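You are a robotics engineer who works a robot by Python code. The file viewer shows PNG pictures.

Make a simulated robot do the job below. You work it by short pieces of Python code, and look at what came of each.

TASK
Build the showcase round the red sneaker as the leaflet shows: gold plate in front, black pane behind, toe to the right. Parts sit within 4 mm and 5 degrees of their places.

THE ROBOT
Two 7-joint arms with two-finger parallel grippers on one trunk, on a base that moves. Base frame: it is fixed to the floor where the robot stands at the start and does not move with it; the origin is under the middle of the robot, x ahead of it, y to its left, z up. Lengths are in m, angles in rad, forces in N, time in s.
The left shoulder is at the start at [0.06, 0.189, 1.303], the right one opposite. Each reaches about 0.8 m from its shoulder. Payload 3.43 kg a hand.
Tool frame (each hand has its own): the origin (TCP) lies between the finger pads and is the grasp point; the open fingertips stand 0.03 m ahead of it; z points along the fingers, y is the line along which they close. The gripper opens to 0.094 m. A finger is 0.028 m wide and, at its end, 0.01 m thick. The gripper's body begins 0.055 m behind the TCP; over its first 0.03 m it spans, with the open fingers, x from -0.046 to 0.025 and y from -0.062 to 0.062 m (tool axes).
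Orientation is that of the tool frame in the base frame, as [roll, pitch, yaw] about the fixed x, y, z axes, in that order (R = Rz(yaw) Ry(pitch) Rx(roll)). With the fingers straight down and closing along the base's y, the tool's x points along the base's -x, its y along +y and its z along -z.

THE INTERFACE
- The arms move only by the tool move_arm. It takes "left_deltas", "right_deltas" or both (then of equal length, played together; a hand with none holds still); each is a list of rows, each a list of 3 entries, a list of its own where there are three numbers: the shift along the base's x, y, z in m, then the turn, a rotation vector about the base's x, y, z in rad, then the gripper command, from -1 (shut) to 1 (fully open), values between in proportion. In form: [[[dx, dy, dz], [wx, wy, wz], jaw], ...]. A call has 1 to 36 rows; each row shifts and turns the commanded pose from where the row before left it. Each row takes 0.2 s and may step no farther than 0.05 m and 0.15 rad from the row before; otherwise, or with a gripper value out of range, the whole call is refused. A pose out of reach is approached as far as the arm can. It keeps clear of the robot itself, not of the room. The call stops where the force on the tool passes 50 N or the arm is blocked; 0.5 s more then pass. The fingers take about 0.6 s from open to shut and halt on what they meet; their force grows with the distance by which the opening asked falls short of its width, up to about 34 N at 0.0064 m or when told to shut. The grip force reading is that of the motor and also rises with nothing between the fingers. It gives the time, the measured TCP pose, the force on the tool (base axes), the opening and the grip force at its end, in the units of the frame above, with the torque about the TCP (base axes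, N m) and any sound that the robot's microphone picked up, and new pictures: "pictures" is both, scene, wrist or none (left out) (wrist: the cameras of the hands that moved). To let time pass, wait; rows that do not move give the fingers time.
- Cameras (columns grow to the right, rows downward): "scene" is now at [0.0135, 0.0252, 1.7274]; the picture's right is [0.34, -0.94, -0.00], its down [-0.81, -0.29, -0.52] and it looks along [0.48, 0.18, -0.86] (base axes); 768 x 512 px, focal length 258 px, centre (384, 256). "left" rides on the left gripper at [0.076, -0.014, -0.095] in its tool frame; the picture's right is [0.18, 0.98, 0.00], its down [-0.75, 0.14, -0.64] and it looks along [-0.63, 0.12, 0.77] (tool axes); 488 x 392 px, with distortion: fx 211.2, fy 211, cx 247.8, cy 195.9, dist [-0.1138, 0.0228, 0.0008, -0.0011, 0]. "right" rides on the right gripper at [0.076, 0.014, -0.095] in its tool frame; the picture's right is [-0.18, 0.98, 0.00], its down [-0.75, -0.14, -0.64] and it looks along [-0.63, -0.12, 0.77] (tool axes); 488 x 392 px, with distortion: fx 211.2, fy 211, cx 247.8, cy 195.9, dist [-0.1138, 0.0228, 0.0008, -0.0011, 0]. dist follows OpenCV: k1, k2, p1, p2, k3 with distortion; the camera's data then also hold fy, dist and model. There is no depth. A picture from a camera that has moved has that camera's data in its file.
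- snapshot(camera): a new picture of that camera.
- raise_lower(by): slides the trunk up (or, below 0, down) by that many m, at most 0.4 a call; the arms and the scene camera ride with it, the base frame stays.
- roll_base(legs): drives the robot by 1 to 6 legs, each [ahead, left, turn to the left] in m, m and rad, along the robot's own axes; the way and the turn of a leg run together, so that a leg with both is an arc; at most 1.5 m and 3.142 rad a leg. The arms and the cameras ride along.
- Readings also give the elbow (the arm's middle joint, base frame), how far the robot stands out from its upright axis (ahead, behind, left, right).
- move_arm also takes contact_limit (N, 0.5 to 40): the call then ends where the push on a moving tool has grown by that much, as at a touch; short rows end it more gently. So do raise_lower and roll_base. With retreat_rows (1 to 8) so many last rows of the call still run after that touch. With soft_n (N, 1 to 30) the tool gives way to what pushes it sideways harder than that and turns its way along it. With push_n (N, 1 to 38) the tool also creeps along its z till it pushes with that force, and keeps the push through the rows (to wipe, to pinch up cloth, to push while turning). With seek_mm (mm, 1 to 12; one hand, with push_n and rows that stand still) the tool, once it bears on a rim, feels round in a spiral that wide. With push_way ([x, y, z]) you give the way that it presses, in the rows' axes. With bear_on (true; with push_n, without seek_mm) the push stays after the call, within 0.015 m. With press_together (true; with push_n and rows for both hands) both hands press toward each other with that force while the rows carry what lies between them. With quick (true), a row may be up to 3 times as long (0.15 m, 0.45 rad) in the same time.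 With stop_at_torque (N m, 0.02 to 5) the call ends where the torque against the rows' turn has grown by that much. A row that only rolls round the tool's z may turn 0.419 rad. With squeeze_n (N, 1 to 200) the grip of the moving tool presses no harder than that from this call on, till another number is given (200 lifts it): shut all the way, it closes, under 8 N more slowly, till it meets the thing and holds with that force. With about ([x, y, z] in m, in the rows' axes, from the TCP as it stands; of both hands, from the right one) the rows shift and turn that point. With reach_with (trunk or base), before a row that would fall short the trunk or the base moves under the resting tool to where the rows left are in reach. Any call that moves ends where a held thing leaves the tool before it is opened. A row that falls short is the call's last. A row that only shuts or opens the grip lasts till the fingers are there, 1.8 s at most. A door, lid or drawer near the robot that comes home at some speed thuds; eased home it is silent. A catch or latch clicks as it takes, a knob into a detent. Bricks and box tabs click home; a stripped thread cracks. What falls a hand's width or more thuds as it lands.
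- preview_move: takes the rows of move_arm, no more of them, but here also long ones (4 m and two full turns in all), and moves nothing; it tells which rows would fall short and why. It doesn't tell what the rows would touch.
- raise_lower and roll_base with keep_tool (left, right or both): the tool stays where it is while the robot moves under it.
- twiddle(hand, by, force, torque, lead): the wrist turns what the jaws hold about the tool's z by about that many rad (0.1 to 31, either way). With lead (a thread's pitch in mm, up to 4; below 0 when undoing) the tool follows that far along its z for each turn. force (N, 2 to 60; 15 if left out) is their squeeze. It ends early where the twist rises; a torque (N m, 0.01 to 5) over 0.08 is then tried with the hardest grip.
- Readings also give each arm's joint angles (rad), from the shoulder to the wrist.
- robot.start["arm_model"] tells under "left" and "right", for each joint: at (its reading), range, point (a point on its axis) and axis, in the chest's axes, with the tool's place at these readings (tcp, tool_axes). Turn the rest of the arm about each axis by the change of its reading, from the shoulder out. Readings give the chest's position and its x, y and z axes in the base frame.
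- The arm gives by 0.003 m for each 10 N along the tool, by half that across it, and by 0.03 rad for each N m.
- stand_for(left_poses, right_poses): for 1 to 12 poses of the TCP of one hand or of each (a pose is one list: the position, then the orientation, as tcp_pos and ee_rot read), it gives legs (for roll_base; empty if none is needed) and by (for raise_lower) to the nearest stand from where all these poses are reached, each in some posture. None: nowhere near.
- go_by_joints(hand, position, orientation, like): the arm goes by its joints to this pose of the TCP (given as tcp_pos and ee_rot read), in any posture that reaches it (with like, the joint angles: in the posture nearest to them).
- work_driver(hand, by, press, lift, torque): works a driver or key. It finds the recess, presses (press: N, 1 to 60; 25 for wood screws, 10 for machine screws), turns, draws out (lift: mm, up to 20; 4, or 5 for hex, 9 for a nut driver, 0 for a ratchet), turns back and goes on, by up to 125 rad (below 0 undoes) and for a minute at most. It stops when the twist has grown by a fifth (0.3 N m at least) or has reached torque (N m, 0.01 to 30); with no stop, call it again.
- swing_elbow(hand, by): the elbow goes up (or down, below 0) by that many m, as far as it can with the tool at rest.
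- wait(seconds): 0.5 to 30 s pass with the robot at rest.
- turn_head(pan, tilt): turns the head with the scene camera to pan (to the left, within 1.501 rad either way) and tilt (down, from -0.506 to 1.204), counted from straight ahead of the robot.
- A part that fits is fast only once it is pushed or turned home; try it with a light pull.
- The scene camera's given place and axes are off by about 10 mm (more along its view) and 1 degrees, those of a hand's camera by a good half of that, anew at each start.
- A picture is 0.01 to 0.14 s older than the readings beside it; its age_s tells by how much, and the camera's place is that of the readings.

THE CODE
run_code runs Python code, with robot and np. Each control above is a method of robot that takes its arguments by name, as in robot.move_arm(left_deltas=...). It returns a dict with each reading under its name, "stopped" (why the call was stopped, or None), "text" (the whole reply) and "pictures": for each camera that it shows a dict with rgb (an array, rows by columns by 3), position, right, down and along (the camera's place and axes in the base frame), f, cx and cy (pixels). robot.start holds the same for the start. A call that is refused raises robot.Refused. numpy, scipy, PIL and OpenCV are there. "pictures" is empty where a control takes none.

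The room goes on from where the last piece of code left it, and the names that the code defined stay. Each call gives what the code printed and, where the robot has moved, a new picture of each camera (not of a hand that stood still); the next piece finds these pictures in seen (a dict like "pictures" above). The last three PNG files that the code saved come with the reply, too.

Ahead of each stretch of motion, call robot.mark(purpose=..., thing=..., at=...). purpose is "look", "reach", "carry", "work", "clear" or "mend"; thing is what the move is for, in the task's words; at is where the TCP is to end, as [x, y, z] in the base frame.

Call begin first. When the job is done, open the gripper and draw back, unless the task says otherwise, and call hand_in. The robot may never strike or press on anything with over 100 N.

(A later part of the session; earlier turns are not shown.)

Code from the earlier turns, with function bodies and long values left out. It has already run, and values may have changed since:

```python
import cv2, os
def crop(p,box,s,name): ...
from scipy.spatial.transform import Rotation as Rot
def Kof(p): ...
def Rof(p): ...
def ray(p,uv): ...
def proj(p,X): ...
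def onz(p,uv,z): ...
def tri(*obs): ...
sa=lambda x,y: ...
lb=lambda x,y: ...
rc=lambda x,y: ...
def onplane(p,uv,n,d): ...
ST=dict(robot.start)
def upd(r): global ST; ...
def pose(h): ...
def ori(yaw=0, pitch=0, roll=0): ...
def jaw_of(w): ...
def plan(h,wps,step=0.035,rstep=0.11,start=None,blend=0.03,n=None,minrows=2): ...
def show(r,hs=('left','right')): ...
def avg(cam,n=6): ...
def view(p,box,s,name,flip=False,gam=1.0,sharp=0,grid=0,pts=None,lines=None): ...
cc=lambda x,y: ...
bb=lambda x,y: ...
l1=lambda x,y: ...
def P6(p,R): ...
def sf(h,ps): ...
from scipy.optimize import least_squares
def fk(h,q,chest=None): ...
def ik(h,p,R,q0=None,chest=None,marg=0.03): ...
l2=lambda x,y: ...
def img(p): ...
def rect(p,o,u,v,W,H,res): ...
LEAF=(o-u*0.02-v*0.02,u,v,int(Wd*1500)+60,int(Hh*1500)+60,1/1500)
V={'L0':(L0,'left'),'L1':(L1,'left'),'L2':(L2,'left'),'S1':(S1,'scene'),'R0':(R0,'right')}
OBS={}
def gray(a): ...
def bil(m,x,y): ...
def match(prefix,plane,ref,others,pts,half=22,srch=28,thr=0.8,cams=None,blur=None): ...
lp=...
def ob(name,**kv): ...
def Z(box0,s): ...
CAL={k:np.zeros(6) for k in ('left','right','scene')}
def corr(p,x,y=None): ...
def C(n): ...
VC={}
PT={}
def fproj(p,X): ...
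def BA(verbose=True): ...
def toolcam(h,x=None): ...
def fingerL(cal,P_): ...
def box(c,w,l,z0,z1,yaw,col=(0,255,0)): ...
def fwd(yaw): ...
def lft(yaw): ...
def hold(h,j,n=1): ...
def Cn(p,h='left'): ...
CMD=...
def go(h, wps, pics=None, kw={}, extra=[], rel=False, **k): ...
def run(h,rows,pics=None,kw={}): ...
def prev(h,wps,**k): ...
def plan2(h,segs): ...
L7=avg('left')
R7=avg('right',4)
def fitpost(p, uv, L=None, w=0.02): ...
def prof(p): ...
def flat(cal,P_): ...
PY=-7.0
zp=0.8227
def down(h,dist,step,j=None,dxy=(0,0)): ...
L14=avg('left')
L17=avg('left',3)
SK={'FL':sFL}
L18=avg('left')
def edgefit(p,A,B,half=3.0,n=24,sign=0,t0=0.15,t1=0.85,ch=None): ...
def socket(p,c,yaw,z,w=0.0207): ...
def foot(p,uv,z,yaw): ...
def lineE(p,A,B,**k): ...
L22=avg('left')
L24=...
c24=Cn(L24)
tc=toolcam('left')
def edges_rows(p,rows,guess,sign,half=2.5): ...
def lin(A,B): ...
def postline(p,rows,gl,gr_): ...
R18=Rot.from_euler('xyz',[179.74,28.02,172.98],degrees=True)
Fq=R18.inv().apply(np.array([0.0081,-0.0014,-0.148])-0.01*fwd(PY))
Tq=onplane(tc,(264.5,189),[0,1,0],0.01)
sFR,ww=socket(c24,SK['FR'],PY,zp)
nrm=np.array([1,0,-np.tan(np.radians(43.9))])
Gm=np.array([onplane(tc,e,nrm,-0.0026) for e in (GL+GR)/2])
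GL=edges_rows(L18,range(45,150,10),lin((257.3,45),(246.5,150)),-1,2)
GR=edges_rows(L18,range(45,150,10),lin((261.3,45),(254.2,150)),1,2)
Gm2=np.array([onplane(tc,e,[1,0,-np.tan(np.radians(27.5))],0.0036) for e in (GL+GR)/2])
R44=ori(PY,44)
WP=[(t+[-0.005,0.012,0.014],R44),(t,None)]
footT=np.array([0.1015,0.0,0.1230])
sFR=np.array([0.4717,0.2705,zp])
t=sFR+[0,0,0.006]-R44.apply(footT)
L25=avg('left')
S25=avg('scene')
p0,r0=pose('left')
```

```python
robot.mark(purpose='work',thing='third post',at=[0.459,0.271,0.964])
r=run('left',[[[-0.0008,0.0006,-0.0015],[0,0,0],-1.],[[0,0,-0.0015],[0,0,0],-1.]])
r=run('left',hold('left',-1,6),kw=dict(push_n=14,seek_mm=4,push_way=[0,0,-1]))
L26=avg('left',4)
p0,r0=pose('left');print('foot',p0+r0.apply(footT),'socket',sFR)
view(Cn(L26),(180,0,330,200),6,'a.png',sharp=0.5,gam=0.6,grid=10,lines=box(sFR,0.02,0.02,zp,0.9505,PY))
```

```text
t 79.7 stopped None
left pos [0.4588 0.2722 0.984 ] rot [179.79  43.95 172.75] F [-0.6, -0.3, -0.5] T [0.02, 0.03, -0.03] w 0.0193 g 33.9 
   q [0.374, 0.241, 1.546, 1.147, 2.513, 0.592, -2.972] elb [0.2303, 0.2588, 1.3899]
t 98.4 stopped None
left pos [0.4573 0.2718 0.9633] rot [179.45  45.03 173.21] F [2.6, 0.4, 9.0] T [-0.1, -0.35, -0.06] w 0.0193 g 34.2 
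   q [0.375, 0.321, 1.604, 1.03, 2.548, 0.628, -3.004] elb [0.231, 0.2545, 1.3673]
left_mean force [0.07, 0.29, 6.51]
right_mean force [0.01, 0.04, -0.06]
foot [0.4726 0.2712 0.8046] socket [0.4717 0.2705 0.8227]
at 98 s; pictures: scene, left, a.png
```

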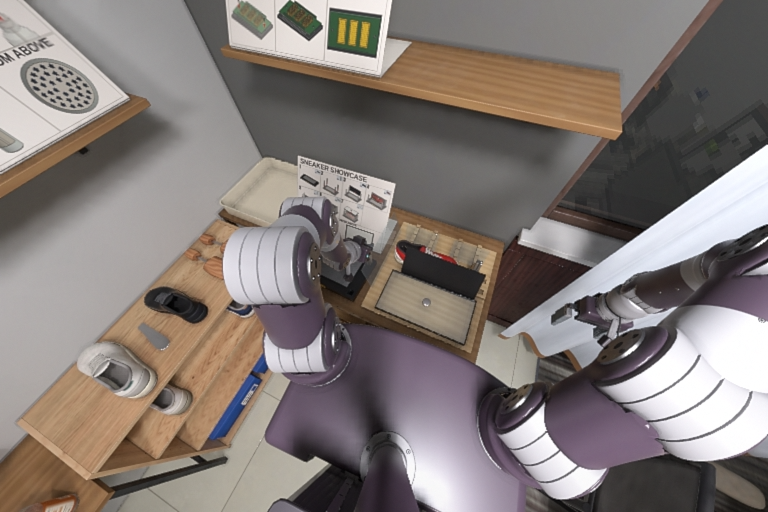

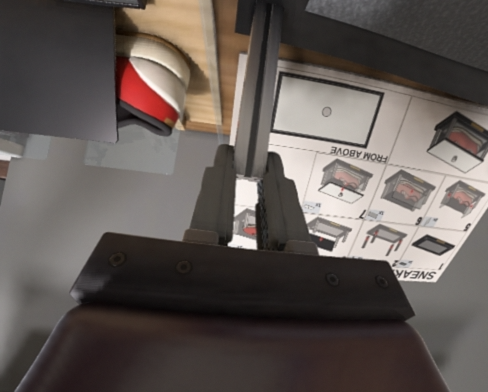

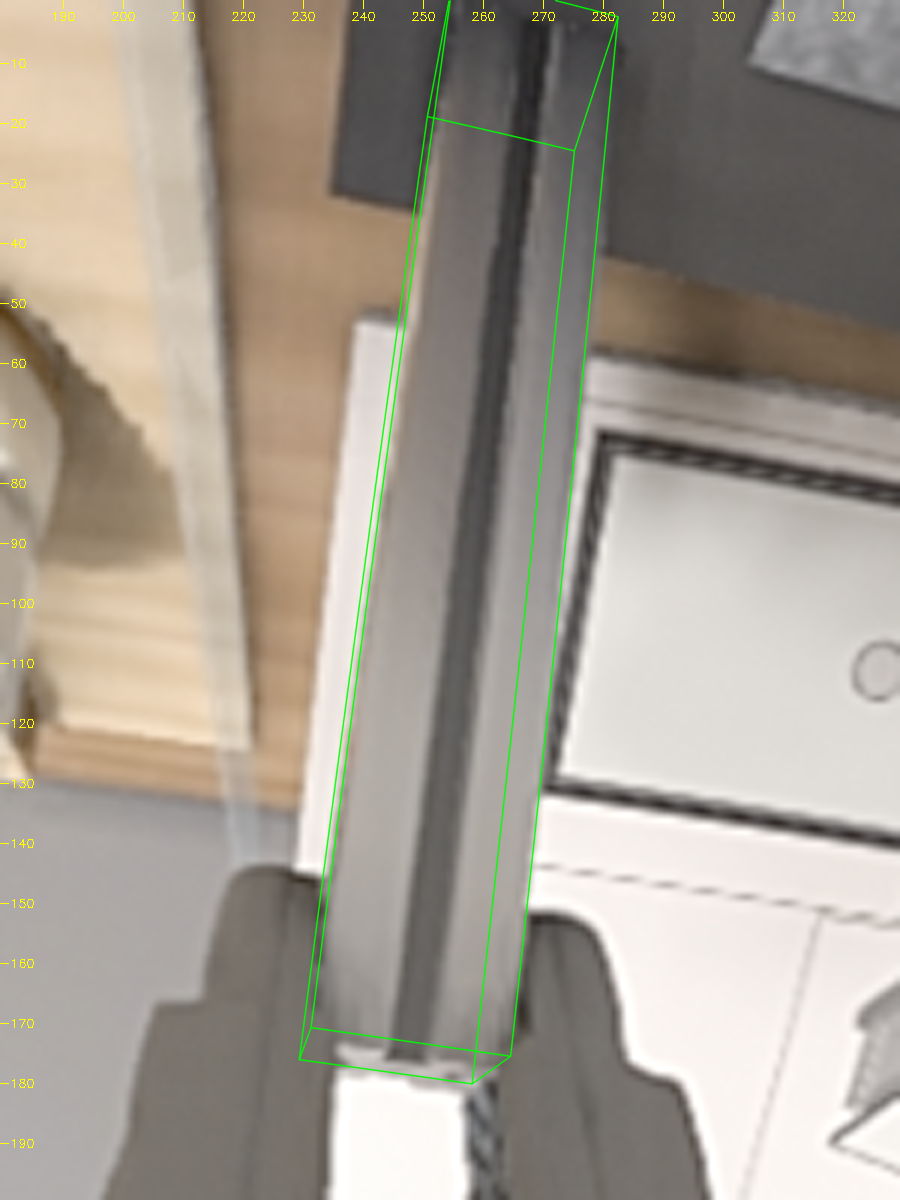

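```python
FR_seat=pose('left')
view(L22,(290,30,488,200),7,'a.png',sharp=0.5,gam=0.8,grid=10)
view(L14,(260,0,488,220),6,'b.png',sharp=0.5,gam=0.7,grid=10)
view(L24,(0,20,200,190),7,'c.png',sharp=0.5,gam=0.7,grid=10)
```

```text
at 98 s; pictures: a.png, b.png, c.png
```

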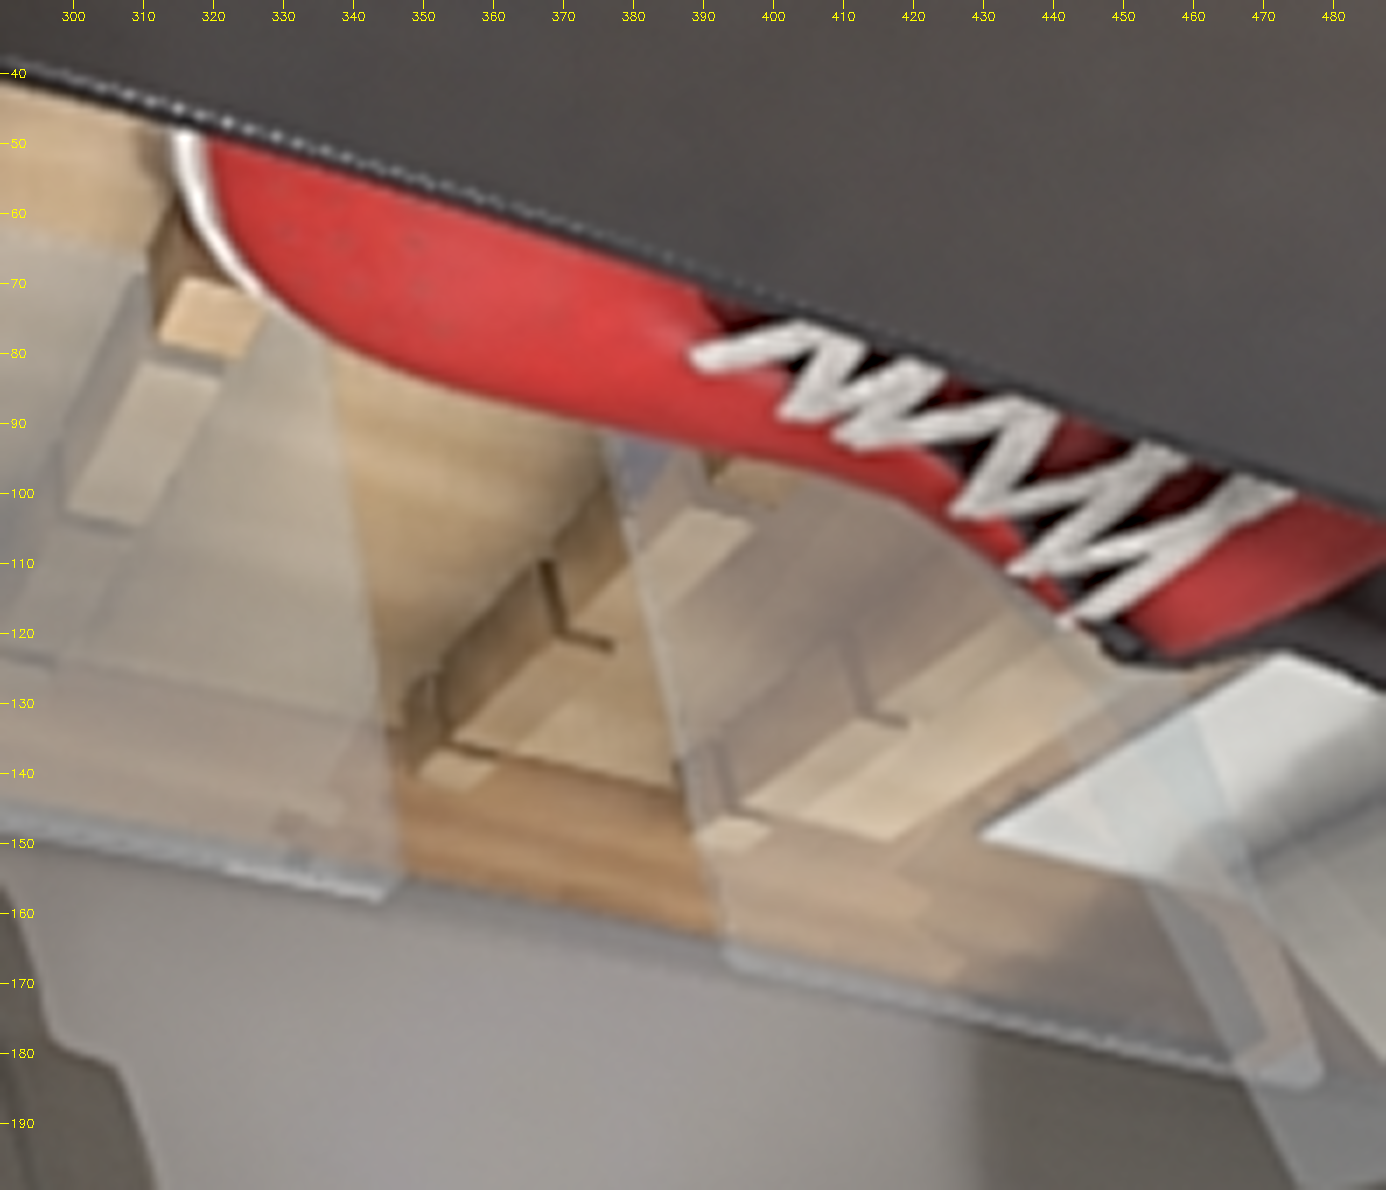

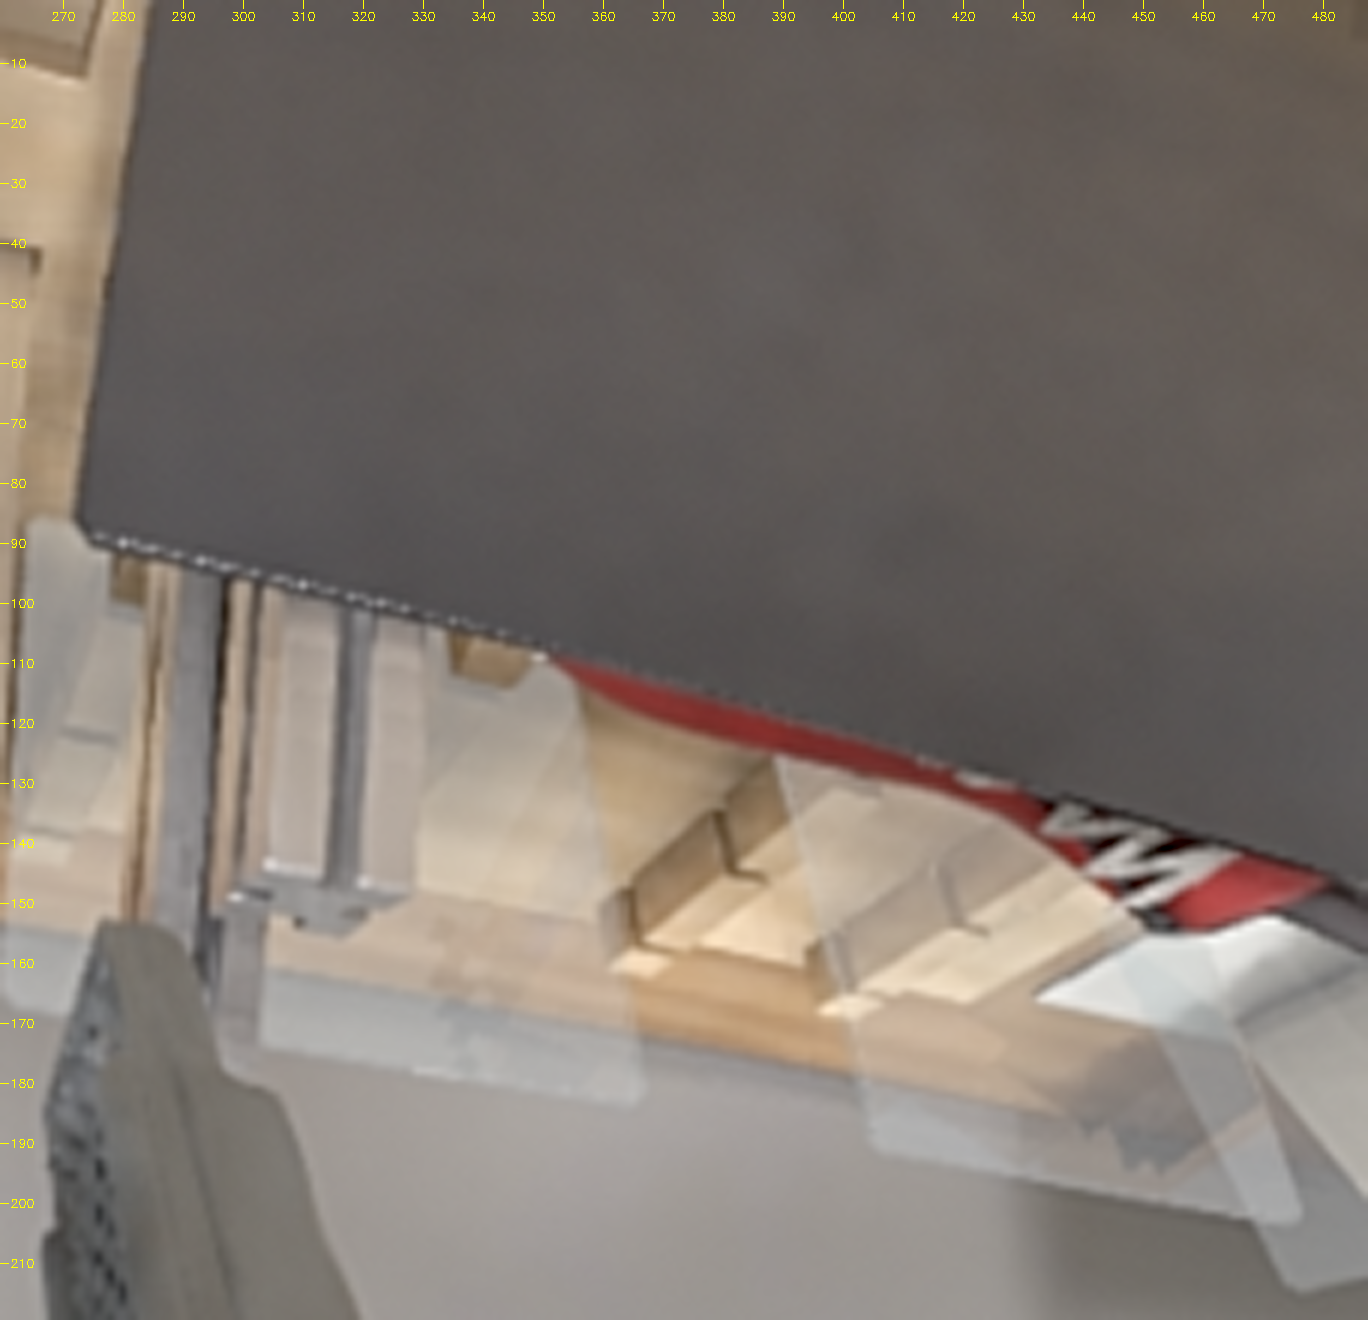

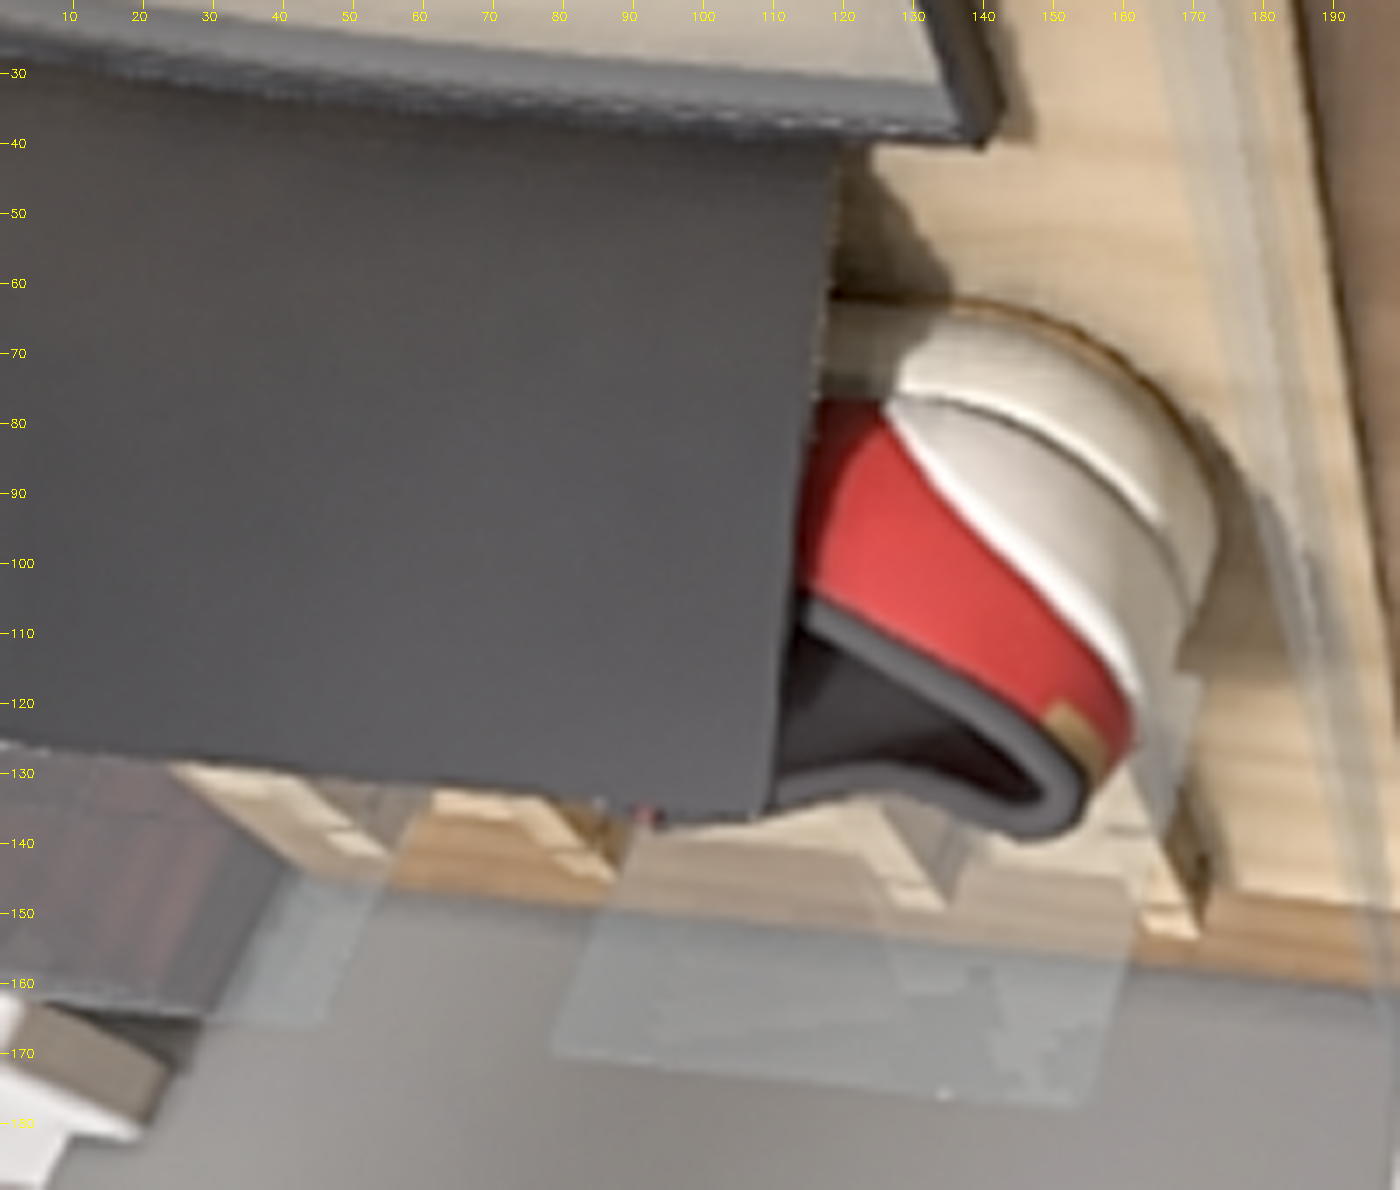

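```python
def line_res(p,A,B,E):
    # pixel-like distance of image points E from the 3D line AB
    n=np.cross(A-p['position'],B-p['position']);n/=np.linalg.norm(n)
    return np.atleast_2d(ray(p,E))@n*p['f']
def fit_rect(x0,obs,free=None,prior=None):
    # x: bottom centre(3), yaw(deg, of the normal), lean(deg, top toward +normal), length, height
    def corners(x):
        f,l=fwd(x[3]),lft(x[3]);u=np.sin(np.radians(x[4]))*f+np.cos(np.radians(x[4]))*np.array([0,0,1.])
        b=np.array(x[:3]);return dict(BR=b-l*x[5]/2,BL=b+l*x[5]/2,TR=b-l*x[5]/2+u*x[6],TL=b+l*x[5]/2+u*x[6])
    ED=dict(T=('TR','TL'),B=('BR','BL'),L=('BL','TL'),R=('BR','TR'))
    def f(x):
        c=corners(x);out=[]
        for p,e,E in obs: out.append(line_res(p,c[ED[e][0]],c[ED[e][1]],E)/0.5*np.sqrt(min(1,3/len(E))))
        if prior: out.append(np.array([(x[i]-v)/s for i,(v,s) in prior.items()]))
        return np.concatenate(out)
    s=least_squares(f,x0,x_scale=[1e-3]*3+[0.3,0.3,1e-3,1e-3],loss='soft_l1');x=s.x;c=corners(x)
    print(x,'sd',np.sqrt(np.diag(np.linalg.pinv(s.jac.T@s.jac))))
    print([ (e,round(float(np.mean(line_res(p,c[ED[e][0]],c[ED[e][1]],E))),1)) for p,e,E in obs]);print(c)
    return x,c
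c14,c22,c24,c25,c2,c3,cR7=Cn(L14),Cn(L22),Cn(L24),Cn(L25),C('L2'),C('L3'),Cn(R7,'right')
b14=Z((260,0),6);b24=Z((0,20),7);b22=Z((290,30),7)
obs=[(c14,'T',[b14(95,540),b14(560,650),b14(1000,775),b14(1360,885)]),(c14,'R',edgefit(c14,(284,3),(272.3,84))),
(c24,'T',[b24(5,744),b24(400,782),b24(750,814)]),(c24,'L',edgefit(c24,(119.3,42),(110,132))),
(c2,'T',[(2,55),(90,71),(182,85.5)]),(c2,'L',edgefit(c2,(204,2),(188,82))),
(c3,'T',[(262,110),(330,124.3),(460,157)]),(c3,'L',[(483.3,70),(477,110),(470,148)]),(c3,'R',[(269.5,2),(264,32)]),
(c22,'T',[b22(5,68),b22(700,275),b22(1380,503)]),(cR7,'T',[(408,189.3),(485,182.7)]),(cR7,'R',[(382,133),(402.5,187)])]
xb,cb=fit_rect([0.472,-0.011,0.808,-3.5,27,0.296,0.124],obs,prior={2:(0.8075,0.001)})
print('tongue',tri((c22,b22(1175,655)),(c14,b14(1200,928)),(c2,(153,93))))
print('lace0',tri((c22,b22(700,356)),(c14,b14(925,762)),(c2,(116,76))))
print('lace last far',tri((c22,b22(1065,622)),(c14,b14(1130,900)),(c2,(145.5,91))))
print('heel tab',tri((c24,b24(1075,735)),(c2,(228,84)),(c25,(174,103))))
```

```text
[ 0.4733 -0.0079  0.8075 -4.109  27.1262  0.2978  0.1227] sd [0.0015 0.0003 0.001  0.1561 0.796  0.0005 0.0013]
[('T', -0.8), ('R', -0.1), ('T', -0.6), ('L', -0.2), ('T', 0.5), ('L', 0.0), ('T', 0.4), ('L', -0.0), ('R', 2.4), ('T', 0.2), ('T', 0.2), ('R', -1.7)]
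{'BR': array([ 0.4626, -0.1564,  0.8075]), 'BL': array([0.484 , 0.1406, 0.8075]), 'TR': array([ 0.5184, -0.1604,  0.9167]), 'TL': array([0.5398, 0.1366, 0.9167])}
tongue (array([0.5737, 0.0807, 0.8972]), [array([ 0.7, -1.2]), array([-0.5,  0.6]), array([0. , 0.3])])
lace0 (array([0.573 , 0.0151, 0.8667]), [array([6.4, 4.8]), array([-5.6, -2.5]), array([-1.1, -1.6])])
lace last far (array([0.5767, 0.0676, 0.8914]), [array([ 1.5, -1.5]), array([-1.1,  0.8]), array([0. , 0.3])])
heel tab (array([0.5512, 0.1818, 0.8861]), [array([0.3, 0.8]), array([ 0.1, -0.2]), array([-0.5, -0.7])])
at 98 s; pictures: none, as the robot has not moved
```

```python
BY=-4.0
Rb=ori(BY-90,-27)
print(Rb.as_matrix())
topC=(cb['TL']+cb['TR'])/2
gK=topC+[-0.007,0,-0.005]
for dz in (0,-0.1):
    ch=np.array(ST['chest position'])+[0,0,dz]
    for nm,pp,RR in [('above',gK+[0,0,0.06],Rb),('grip',gK,Rb),('erect',[0.474,-0.008,0.912],Rb),('lift',[0.46,-0.008,1.09],Rb),('mid',[0.44,0.2,1.09],Rb),('over',[0.491,0.425,1.065],ori(-97,-27)),('in',[0.491,0.425,0.925],ori(-97,-27))]:
        out=[]
        for q0 in ([0,.6,.3,1.5,0,.5,-1.5],[-.5,1.2,0,1,2.2,-.8,-1],[-.5,1.2,0,1,-2.2,-.8,1],[0,.6,.3,1.5,-1,.5,2]):
            q,e,a_=ik('left',np.array(pp),RR,q0=q0,chest=ch)
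            if e<0.5 and a_<0.3: out.append(np.round(q,1).tolist())
        print(dz,nm,out)
p0=CMD['left'][0]
WP=[(p0-0.05*R44.apply([0,0,1])+[0,0,0.015],None),([0.45,0.16,1.06],ori(-45,10)),(gK+[0,0,0.10],Rb),(gK,None),([0.474,-0.008,0.912],None),([0.46,-0.008,1.09],None)]
prev('left',WP,step=0.048,rstep=0.14)
```

```text
[[ 0.0622  0.9976  0.0317]
 [ 0.8888 -0.0698  0.4529]
 [ 0.454  -0.     -0.891 ]]
0 above []
0 grip []
0 erect [[-0.6, 1.4, 0.1, 1.0, -0.5, 0.9, -0.7], [-0.6, 1.4, 0.1, 1.0, -0.5, 0.9, -0.7]]
0 lift []
0 mid [[-0.2, 0.5, 0.6, 1.6, -0.8, 0.7, -0.8], [-0.2, 0.8, 0.0, 2.0, -0.8, 0.7, -0.7], [-0.2, 0.7, 0.2, 1.9, -0.8, 0.7, -0.7]]
0 over [[0.3, 0.7, 0.5, 1.3, -0.9, 0.6, -1.3], [0.3, 1.0, -0.0, 1.7, -1.0, 0.5, -1.2], [0.3, 0.9, 0.1, 1.6, -1.0, 0.5, -1.2]]
0 in [[0.3, 1.0, 0.7, 1.0, -1.0, 0.5, -1.1], [0.3, 1.3, -0.0, 1.5, -1.3, 0.4, -0.8], [0.3, 1.3, 0.1, 1.4, -1.3, 0.4, -0.8]]
-0.1 above []
-0.1 grip []
-0.1 erect []
-0.1 lift []
-0.1 mid [[-0.2, 0.3, 0.4, 1.7, -0.6, 0.9, -1.0], [-0.2, 0.4, 0.1, 1.9, -0.6, 0.9, -1.0]]
-0.1 over [[0.3, 0.6, 0.3, 1.5, -0.7, 0.7, -1.5], [0.3, 0.7, 0.1, 1.6, -0.7, 0.7, -1.5]]
-0.1 in [[0.3, 0.8, 0.6, 1.2, -0.9, 0.5, -1.2], [0.3, 1.1, -0.0, 1.7, -1.1, 0.5, -1.0], [0.3, 1.0, 0.1, 1.6, -1.1, 0.5, -1.1]]
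left hand would fall short: row 16, 17 (row 16: joint 6 at its end (1 is at the shoulder); short by 0.021 m and 0.105 rad; another posture of the arm reaches the last pose; with reach_with the robot looks for a place from which the rows are in reach)
at 98 s; pictures: scene
```

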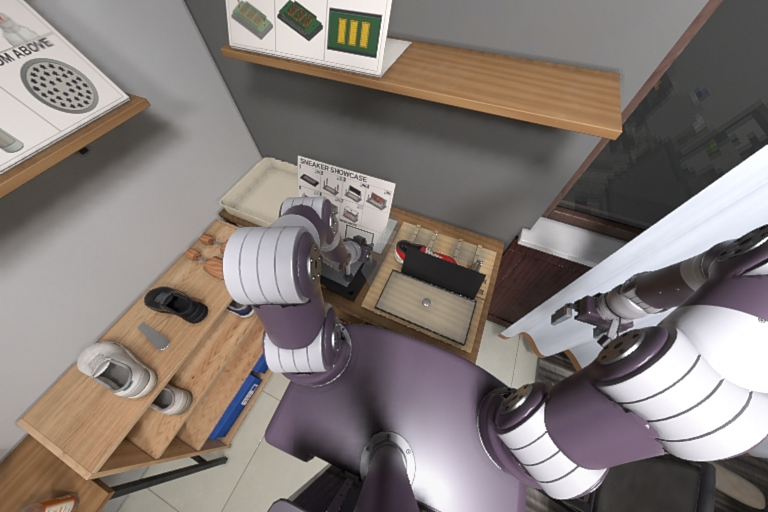

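```python
Rb=ori(BY-90,-15)
off=0.035
gK=topC+off*lft(BY)-0.021*fwd(BY)+[0,0,-0.005]
eK=np.array([0.4733,-0.0079,0.912])+off*lft(BY)+0.003*fwd(BY)
print(gK,eK)
ch=np.array(ST['chest position'])
for nm,pp,RR in [('above',gK+[0,0,0.05],Rb),('grip',gK,Rb),('erect',eK,Rb),('lift',[0.46,0.03,1.09],Rb),('mid',[0.44,0.2,1.09],Rb),('wait',[0.46,0.53,1.10],ori(-97,-15)),('over',[0.495,0.46,1.065],ori(-97,-15)),('in',[0.495,0.46,0.925],ori(-97,-15))]:
    q,e,a_=ik('left',np.array(pp),RR,q0=[0,.9,.3,1.3,-.5,.6,-1.2],chest=ch);print(nm,np.round(q,2),round(e,1),round(a_,1))
p0=CMD['left'][0]
WP=[(p0-0.05*R44.apply([0,0,1])+[0,0,0.015],None),([0.44,0.16,1.04],ori(-50,12)),(gK+[-0.005,0,0.065],Rb),(gK,None),(eK,None),([0.46,0.03,1.09],None)]
prev('left',WP,step=0.048,rstep=0.14)
```

```text
[0.5106 0.0245 0.9117] [0.4787 0.0268 0.912 ]
above [-0.45  1.17  0.25  1.09 -0.35  0.77 -0.92] 0.0 0.0
grip [-0.45  1.32  0.23  0.98 -0.36  0.74 -0.9 ] 0.0 0.0
erect [-0.48  1.21  0.32  1.12 -0.41  0.64 -0.82] 0.0 0.0
lift [-0.49  0.7   0.31  1.47 -0.34  0.8  -0.9 ] 0.0 0.0
mid [-0.11  0.5   0.41  1.75 -0.52  0.55 -1.08] 0.0 0.0
wait [ 0.63  0.83  0.2   1.32 -0.32  0.64 -2.08] 0.0 0.0
over [ 0.47  0.87  0.24  1.33 -0.39  0.59 -1.85] 0.0 0.0
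in [ 0.47  1.24  0.24  1.12 -0.52  0.45 -1.71] 0.0 0.0
every row is in reach
at 98 s; pictures: scene
```

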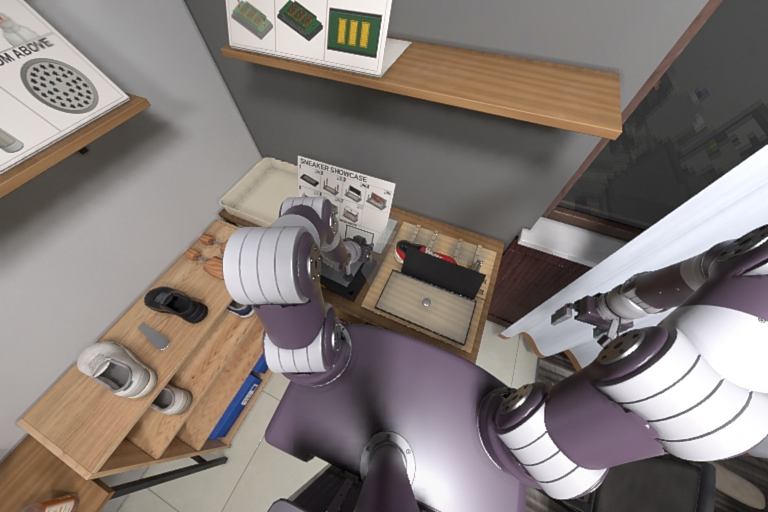

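```python
robot.mark(purpose='clear',thing='third post',at=[0.425,0.275,1.01])
r=run('left',[[[0,0,0.0015],[0,0,0],-1.]]+hold('left',jaw_of(0.030),1))
p0=CMD['left'][0]
robot.mark(purpose='reach',thing='black pane',at=gK.tolist())
J6=jaw_of(0.06)
WP=[(p0-0.04*R44.apply([0,0,1])+[0,0,0.02],None,None),([0.44,0.16,1.04],ori(-50,12),J6),(gK+[-0.003,0,0.06],Rb,None)]
r=go('left',WP,step=0.035,rstep=0.13)
L27=avg('left');S27=avg('scene');R27=avg('right',4)
PANE=[[cb['BR'],cb['BL'],cb['TL'],cb['TR'],cb['BR']]]
view(Cn(L27),(100,0,420,260),4,'a.png',sharp=0.5,gam=0.7,grid=10,lines=PANE)
```

```text
t 99.1 stopped None
left pos [0.4561 0.2724 0.9605] rot [179.74  44.06 172.46] F [0.8, 0.2, 0.3] T [-0.01, -0.01, 0.01] w 0.03 g 0.0 
   q [0.38, 0.321, 1.593, 1.042, 2.515, 0.614, -2.99] elb [0.2334, 0.2574, 1.3698]
t 103.1 stopped None
left pos [0.5068 0.0239 0.9686] rot [-179.34  -15.87   85.89] F [0.5, -0.1, 0.7] T [0.01, -0.02, 0.0] w 0.0599 g 0.0 
   q [-0.459, 1.365, -0.209, 1.398, -0.377, 0.742, -0.881] elb [0.3438, 0.0479, 1.3734]
at 103 s; pictures: scene, left, a.png
```

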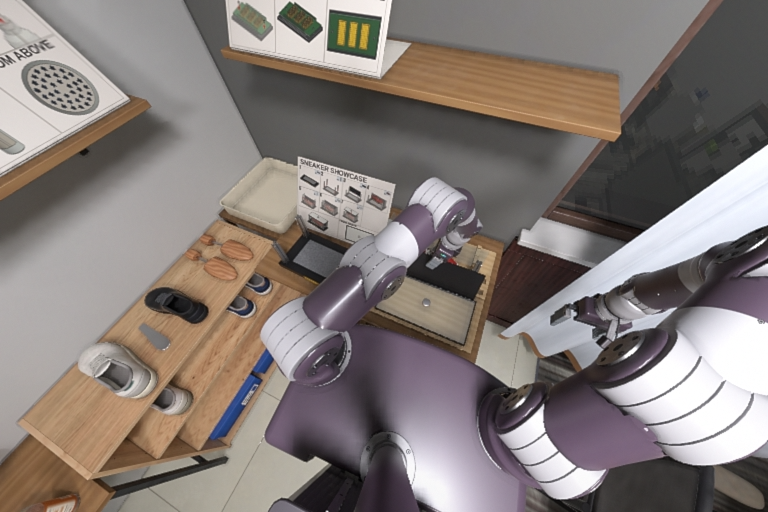

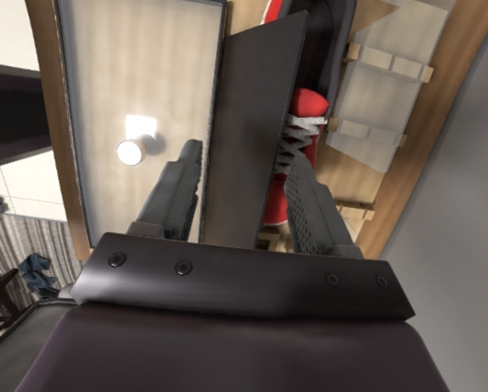

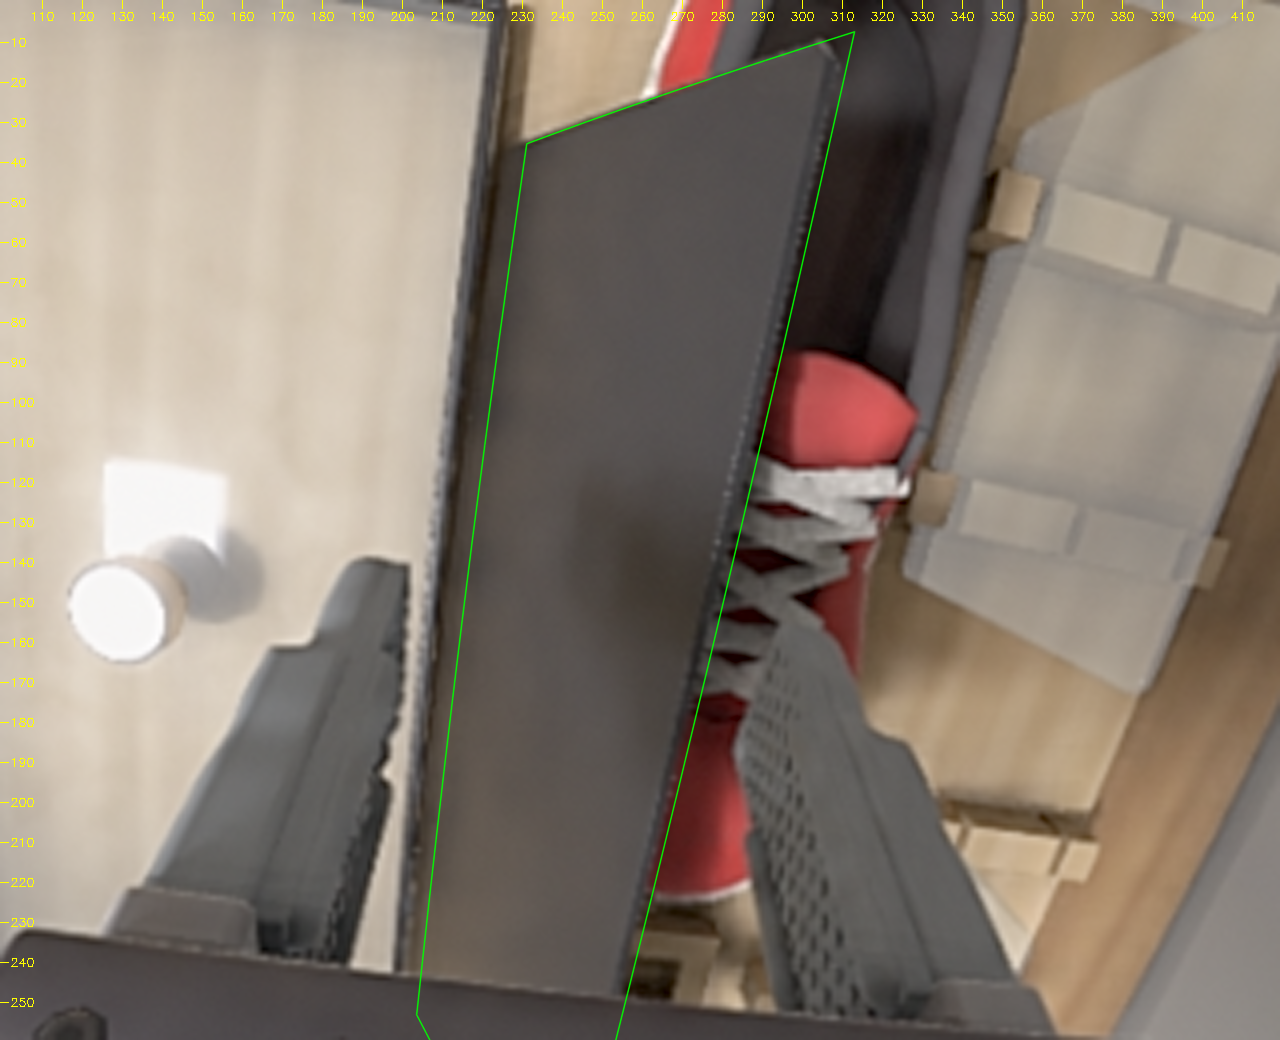

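```python
c27=Cn(L27)
view(c27,(205,0,325,70),11,'a.png',sharp=0.3,gam=0.6,grid=5)
view(c27,(310,0,450,230),6,'b.png',sharp=0.5,gam=0.8,grid=10,pts=[PT['rail1'],PT['rail2'],PT['rail3']])
print(proj(c27,PT['knob']),proj(c27,PT['lidFL']))
```

```text
[130.2157 153.1546] [227.599   -3.2427]
at 103 s; pictures: a.png, b.png
```

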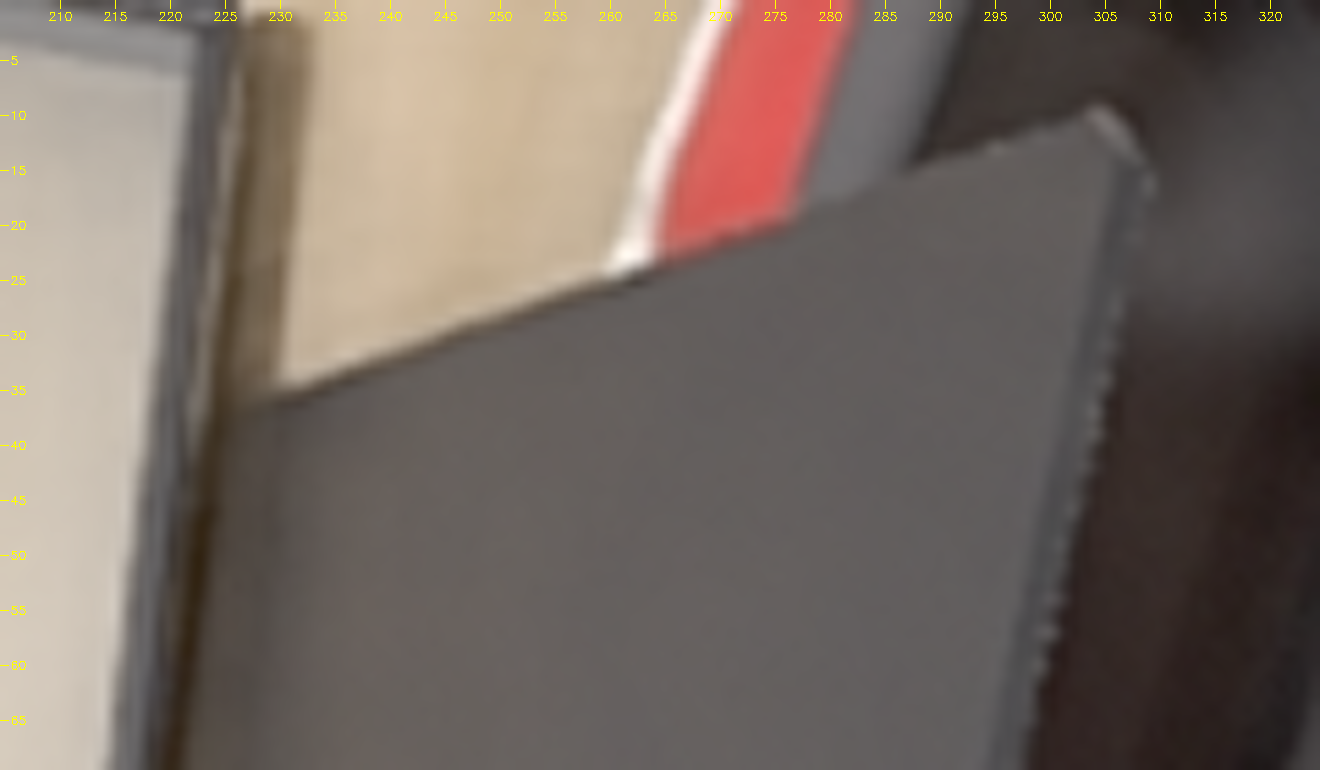

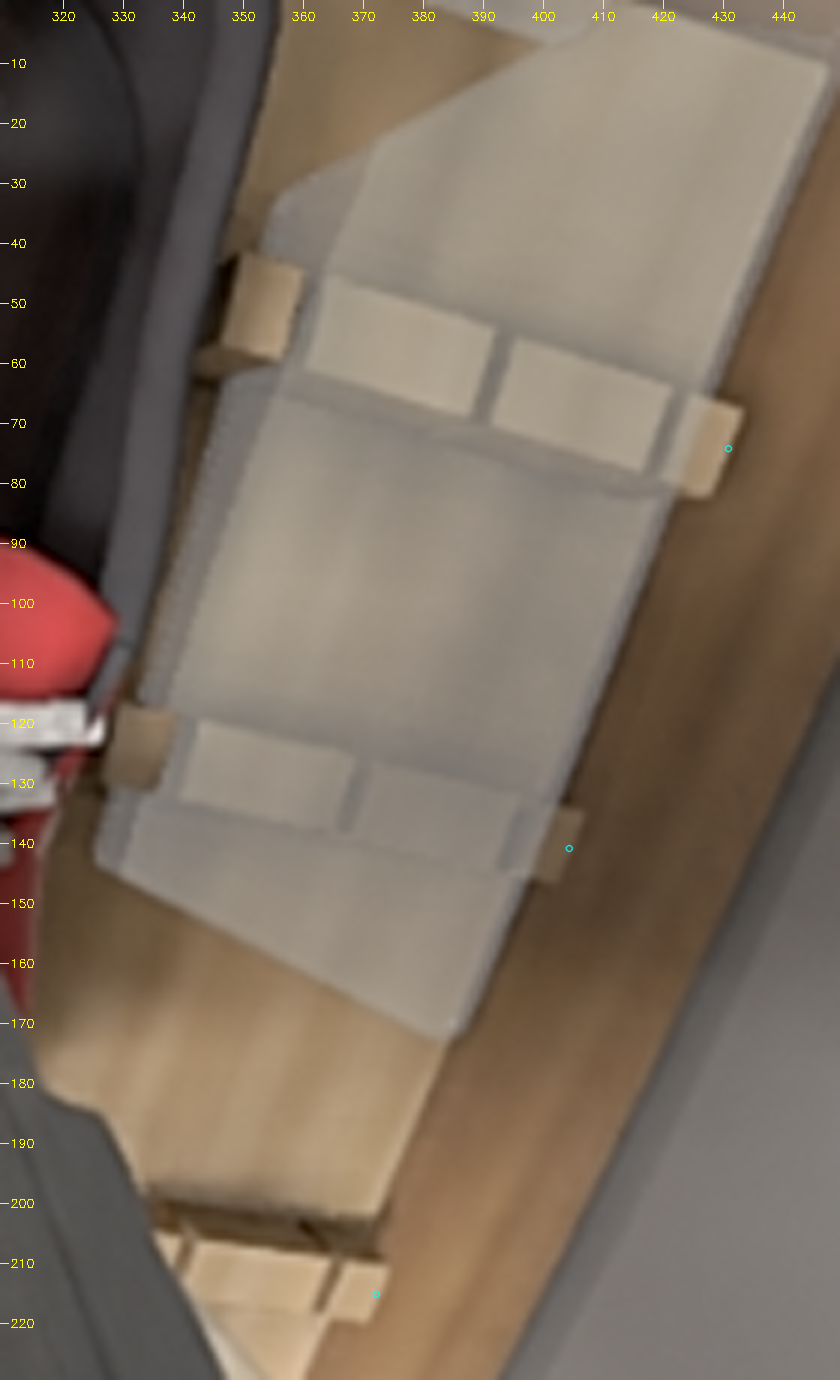

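```python
V['L27']=(L27,'left');V['L14']=(L14,'left');V['L22']=(L22,'left')
b27=Z((310,0),6)
ob('knob',L27=(128.5,151.9));ob('rail1',L27=b27(700,445),L14=b14(850,1007),L22=b22(733,833),L24=b24(1168,924));ob('rail2',L27=b27(548,843),L14=b14(641,963),L22=b22(459,769),L24=b24(917,893))
ob('rail3',L27=b27(352,1292),L24=b24(585,864));ob('rail4',L24=b24(358,842),L14=b14(43,850))
OBS['rail1'].pop('L14');OBS['rail1'].pop('L22')
ob('rail1',L14=b14(850,1007),L22=b22(733,833))
for n in ('rail1','rail2','rail3','rail4'): print(n,{v:np.round(proj(C(v),PT[n])-uv,1).tolist() for v,uv in OBS[n].items()})
```

```text
rail1 {'L1': [0.1, -0.3], 'L2': [-0.3, 0.2], 'L0': [0.1, 0.2], 'S1': [0.1, -0.2], 'R0': [0.1, -0.1], 'L3': [-0.0, 0.0], 'L27': [4.7, 0.5], 'L24': [-0.1, 0.8], 'L14': [-0.6, 0.0], 'L22': [-0.8, -0.0]}
rail2 {'L1': [0.1, -0.1], 'L2': [-0.1, -0.2], 'S1': [0.0, -0.2], 'R0': [-0.1, 0.0], 'L3': [0.1, 0.2], 'L27': [3.5, 0.8], 'L14': [-0.3, 0.1], 'L22': [-1.0, 0.1], 'L24': [-0.3, 1.3]}
rail3 {'L2': [-0.0, 0.0], 'S1': [-0.5, 0.1], 'L3': [-0.2, 0.1], 'L27': [4.0, 0.3], 'L24': [-0.4, 1.3]}
rail4 {'L2': [0.1, 0.2], 'L0': [0.0, 0.1], 'S1': [0.4, 0.5], 'L3': [0.2, -0.1], 'L24': [-1.5, 1.2], 'L14': [-0.5, 0.7]}
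at 103 s; pictures: none, as the robot has not moved
```

```python
match('lf',LEAF,'L2',['L24','L18'],lp,thr=0.9)
CAL_old={k:v.copy() for k,v in CAL.items()}
BA(verbose=False)
print({v:(np.round(VC[v][:3]*1e3,1).tolist(),np.round(np.degrees(VC[v][3:]),2).tolist()) for v in VC})
for n in ('knob','rail1','rail2','rail3','rail4','sockFL','postC','lidFL'): print(n,PT[n],{v:np.round(proj(C(v),PT[n])-uv,1).tolist() for v,uv in OBS[n].items()})
print(fingerL(CAL,None))
```

```text
L24 22
L18 9
left mm [ 0.6 -0.9  1.3] deg [-0.49  0.3   0.33] sd [0.2 0.8 0.6] [0.11 0.06 0.05]
right mm [ 1.4 -0.1 -0.2] deg [ 0.17  0.26 -0.25] sd [1.6 1.5 1.9] [0.26 0.17 0.19]
scene mm [ 1.8 -7.2 -2.7] deg [-0.45 -0.86  0.1 ] sd [2.8 3.7 1.4] [0.21 0.16 0.09]
lf27 [0.6539 0.2977 1.0048] sd [1.  0.6 0.9] {'L2': [0.5, 0.2], 'L1': [0.3, 0.3], 'S1': [-0.2, 0.1], 'L7': [-0.1, 0.2], 'L24': [-8.0, -2.5]}
fpTF [0.676  0.2364 0.9262] sd [1.1 0.6 1.2] {'S1': [0.6, 0.1], 'L0': [-0.1, -0.1], 'L2': [0.1, 1.3], 'L3': [0.2, -1.0]}
rms 1.138368663889876
{'L0': ([0.1, -0.1, -0.2], [0.0, -0.03, -0.02]), 'L1': ([0.6, 0.2, 0.2], [0.01, -0.03, 0.03]), 'L2': ([-0.4, 0.2, -0.1], [0.03, 0.02, 0.01]), 'S1': ([0.0, -0.0, 0.0], [0.0, 0.0, 0.0]), 'R0': ([0.0, 0.0, 0.0], [0.0, 0.0, 0.01]), 'L3': ([-0.2, 0.3, -0.2], [0.01, 0.04, 0.07]), 'L4': ([-0.0, -0.0, -0.0], [-0.0, -0.0, -0.0]), 'L7': ([-0.4, -0.1, -0.7], [0.02, 0.08, -0.04]), 'L18': ([-0.1, -0.0, -0.1], [-0.01, 0.01, -0.01]), 'L24': ([-0.0, -0.1, 1.1], [-0.02, -0.1, -0.04]), 'L27': ([0.3, -0.2, 0.3], [-0.02, -0.03, 0.03]), 'L14': ([-0.0, -0.0, -0.0], [-0.01, 0.0, 0.01]), 'L22': ([-0.0, -0.2, -0.2], [-0.03, 0.01, -0.01])}
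knob [0.38   0.0094 0.844 ] {'S1': [0.0, -0.3], 'L0': [0.5, -0.0], 'L27': [-0.1, 0.4]}
rail1 [0.7121 0.1351 0.8302] {'L1': [0.0, -0.4], 'L2': [-0.2, 0.2], 'L0': [0.1, 0.2], 'S1': [0.1, -0.2], 'R0': [0.1, -0.2], 'L3': [0.2, 0.1], 'L27': [0.2, 0.2], 'L24': [0.2, -0.0], 'L14': [-0.0, -0.1], 'L22': [0.0, -0.1]}
rail2 [0.7072 0.0557 0.8299] {'L1': [0.1, -0.1], 'L2': [-0.1, -0.2], 'S1': [-0.0, -0.1], 'R0': [-0.1, -0.0], 'L3': [0.2, 0.3], 'L27': [-0.1, 0.1], 'L14': [0.2, -0.1], 'L22': [-0.2, -0.1], 'L24': [0.1, 0.5]}
rail3 [ 0.6979 -0.0522  0.832 ] {'L2': [-0.3, -0.3], 'S1': [-0.4, 0.3], 'L3': [-0.3, -0.2], 'L27': [0.6, -0.4], 'L24': [-0.3, 0.2]}
rail4 [ 0.6954 -0.1339  0.8301] {'L2': [0.5, 0.1], 'L0': [0.2, 0.0], 'S1': [0.3, 0.5], 'L3': [0.2, -0.2], 'L24': [-0.5, 0.2], 'L14': [-0.2, 0.1]}
sockFL [0.507  0.5787 0.8237] {'S1': [0.2, 0.0], 'L0': [-0.3, -0.1], 'L2': [0.1, -0.1], 'L7': [0.1, 0.1]}
postC [ 0.5382 -0.1239  0.9496] {'S1': [-0.2, -0.7], 'R0': [-0.0, 0.4], 'L0': [-0.1, -0.2], 'L3': [0.1, -0.2]}
lidFL [0.4756 0.1726 0.821 ] {'S1': [0.0, -0.1], 'L0': [0.0, -0.0]}
[-0.2489  0.117   1.181   1.42   -1.0305  1.5859]
at 103 s; pictures: none, as the robot has not moved
```

```python
OBS['lf27'].pop('L24');BA(verbose=False)
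tc=toolcam('left')
c14,c22,c24,c2,c3,c27,cR7=C('L14'),C('L22'),C('L24'),C('L2'),C('L3'),C('L27'),Cn(R7,'right')
z27=Z((205,0),11)
obs=[(c14,'T',[b14(95,537),b14(560,647),b14(1000,772),b14(1360,883)]),(c14,'R',edgefit(c14,(284,3),(272.3,84))),
(c24,'T',[b24(5,744),b24(400,782),b24(750,814)]),(c24,'L',edgefit(c24,(119.3,42),(110,132))),
(c2,'T',[(2,55),(90,71),(182,85.5)]),(c2,'L',edgefit(c2,(204,2),(188,82))),
(c3,'T',[(262,110),(330,124.3),(460,157)]),(c3,'L',[(483.3,70),(477,110),(470,148)]),
(c22,'T',[b22(5,68),b22(700,275),b22(1380,503)]),(cR7,'T',[(408,189.3),(485,182.7)]),
(c27,'T',[z27(1133,180),z27(1008,765),(275.5,155),(253,240)]),(c27,'L',[z27(280,397),z27(600,282),z27(1080,112)])]
xb,cb=fit_rect(xb,obs,prior={2:(0.8075,0.001)})
print('bottom seen',onz(c27,[z27(240,410),z27(200,760)],0.8075),'lid edge',onz(c27,[z27(222,100),z27(165,700)],0.821))
```

```text
left mm [ 0.6 -0.9  1.3] deg [-0.49  0.3   0.33] sd [0.2 0.8 0.6] [0.11 0.06 0.05]
right mm [ 1.5 -0.1 -0.2] deg [ 0.17  0.26 -0.25] sd [1.6 1.5 1.9] [0.26 0.17 0.19]
scene mm [ 2.3 -7.  -2.7] deg [-0.45 -0.88  0.1 ] sd [2.8 3.7 1.4] [0.21 0.16 0.09]
fpTF [0.676  0.2364 0.9263] sd [1.1 0.6 1.2] {'S1': [0.6, 0.1], 'L0': [-0.1, -0.1], 'L2': [0.1, 1.3], 'L3': [0.2, -1.0]}
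rms 0.593233278465701
[ 0.4703 -0.0077  0.8075 -4.1855 27.2905  0.2978  0.1241] sd [0.0011 0.0002 0.001  0.1426 0.4463 0.0004 0.0013]
[('T', -1.0), ('R', -0.0), ('T', 0.0), ('L', -0.1), ('T', 0.2), ('L', -0.1), ('T', 0.0), ('L', -0.3), ('T', 0.4), ('T', -0.0), ('T', -0.4), ('L', 0.1)]
{'BR': array([ 0.4594, -0.1562,  0.8075]), 'BL': array([0.4812, 0.1408, 0.8075]), 'TR': array([ 0.5162, -0.1603,  0.9178]), 'TL': array([0.5379, 0.1367, 0.9178])}
bottom seen [[0.4792 0.14   0.8075]
 [0.4777 0.1069 0.8075]] lid edge [[0.4764 0.1626 0.821 ]
 [0.4749 0.1103 0.821 ]]
at 103 s; pictures: none, as the robot has not moved
```

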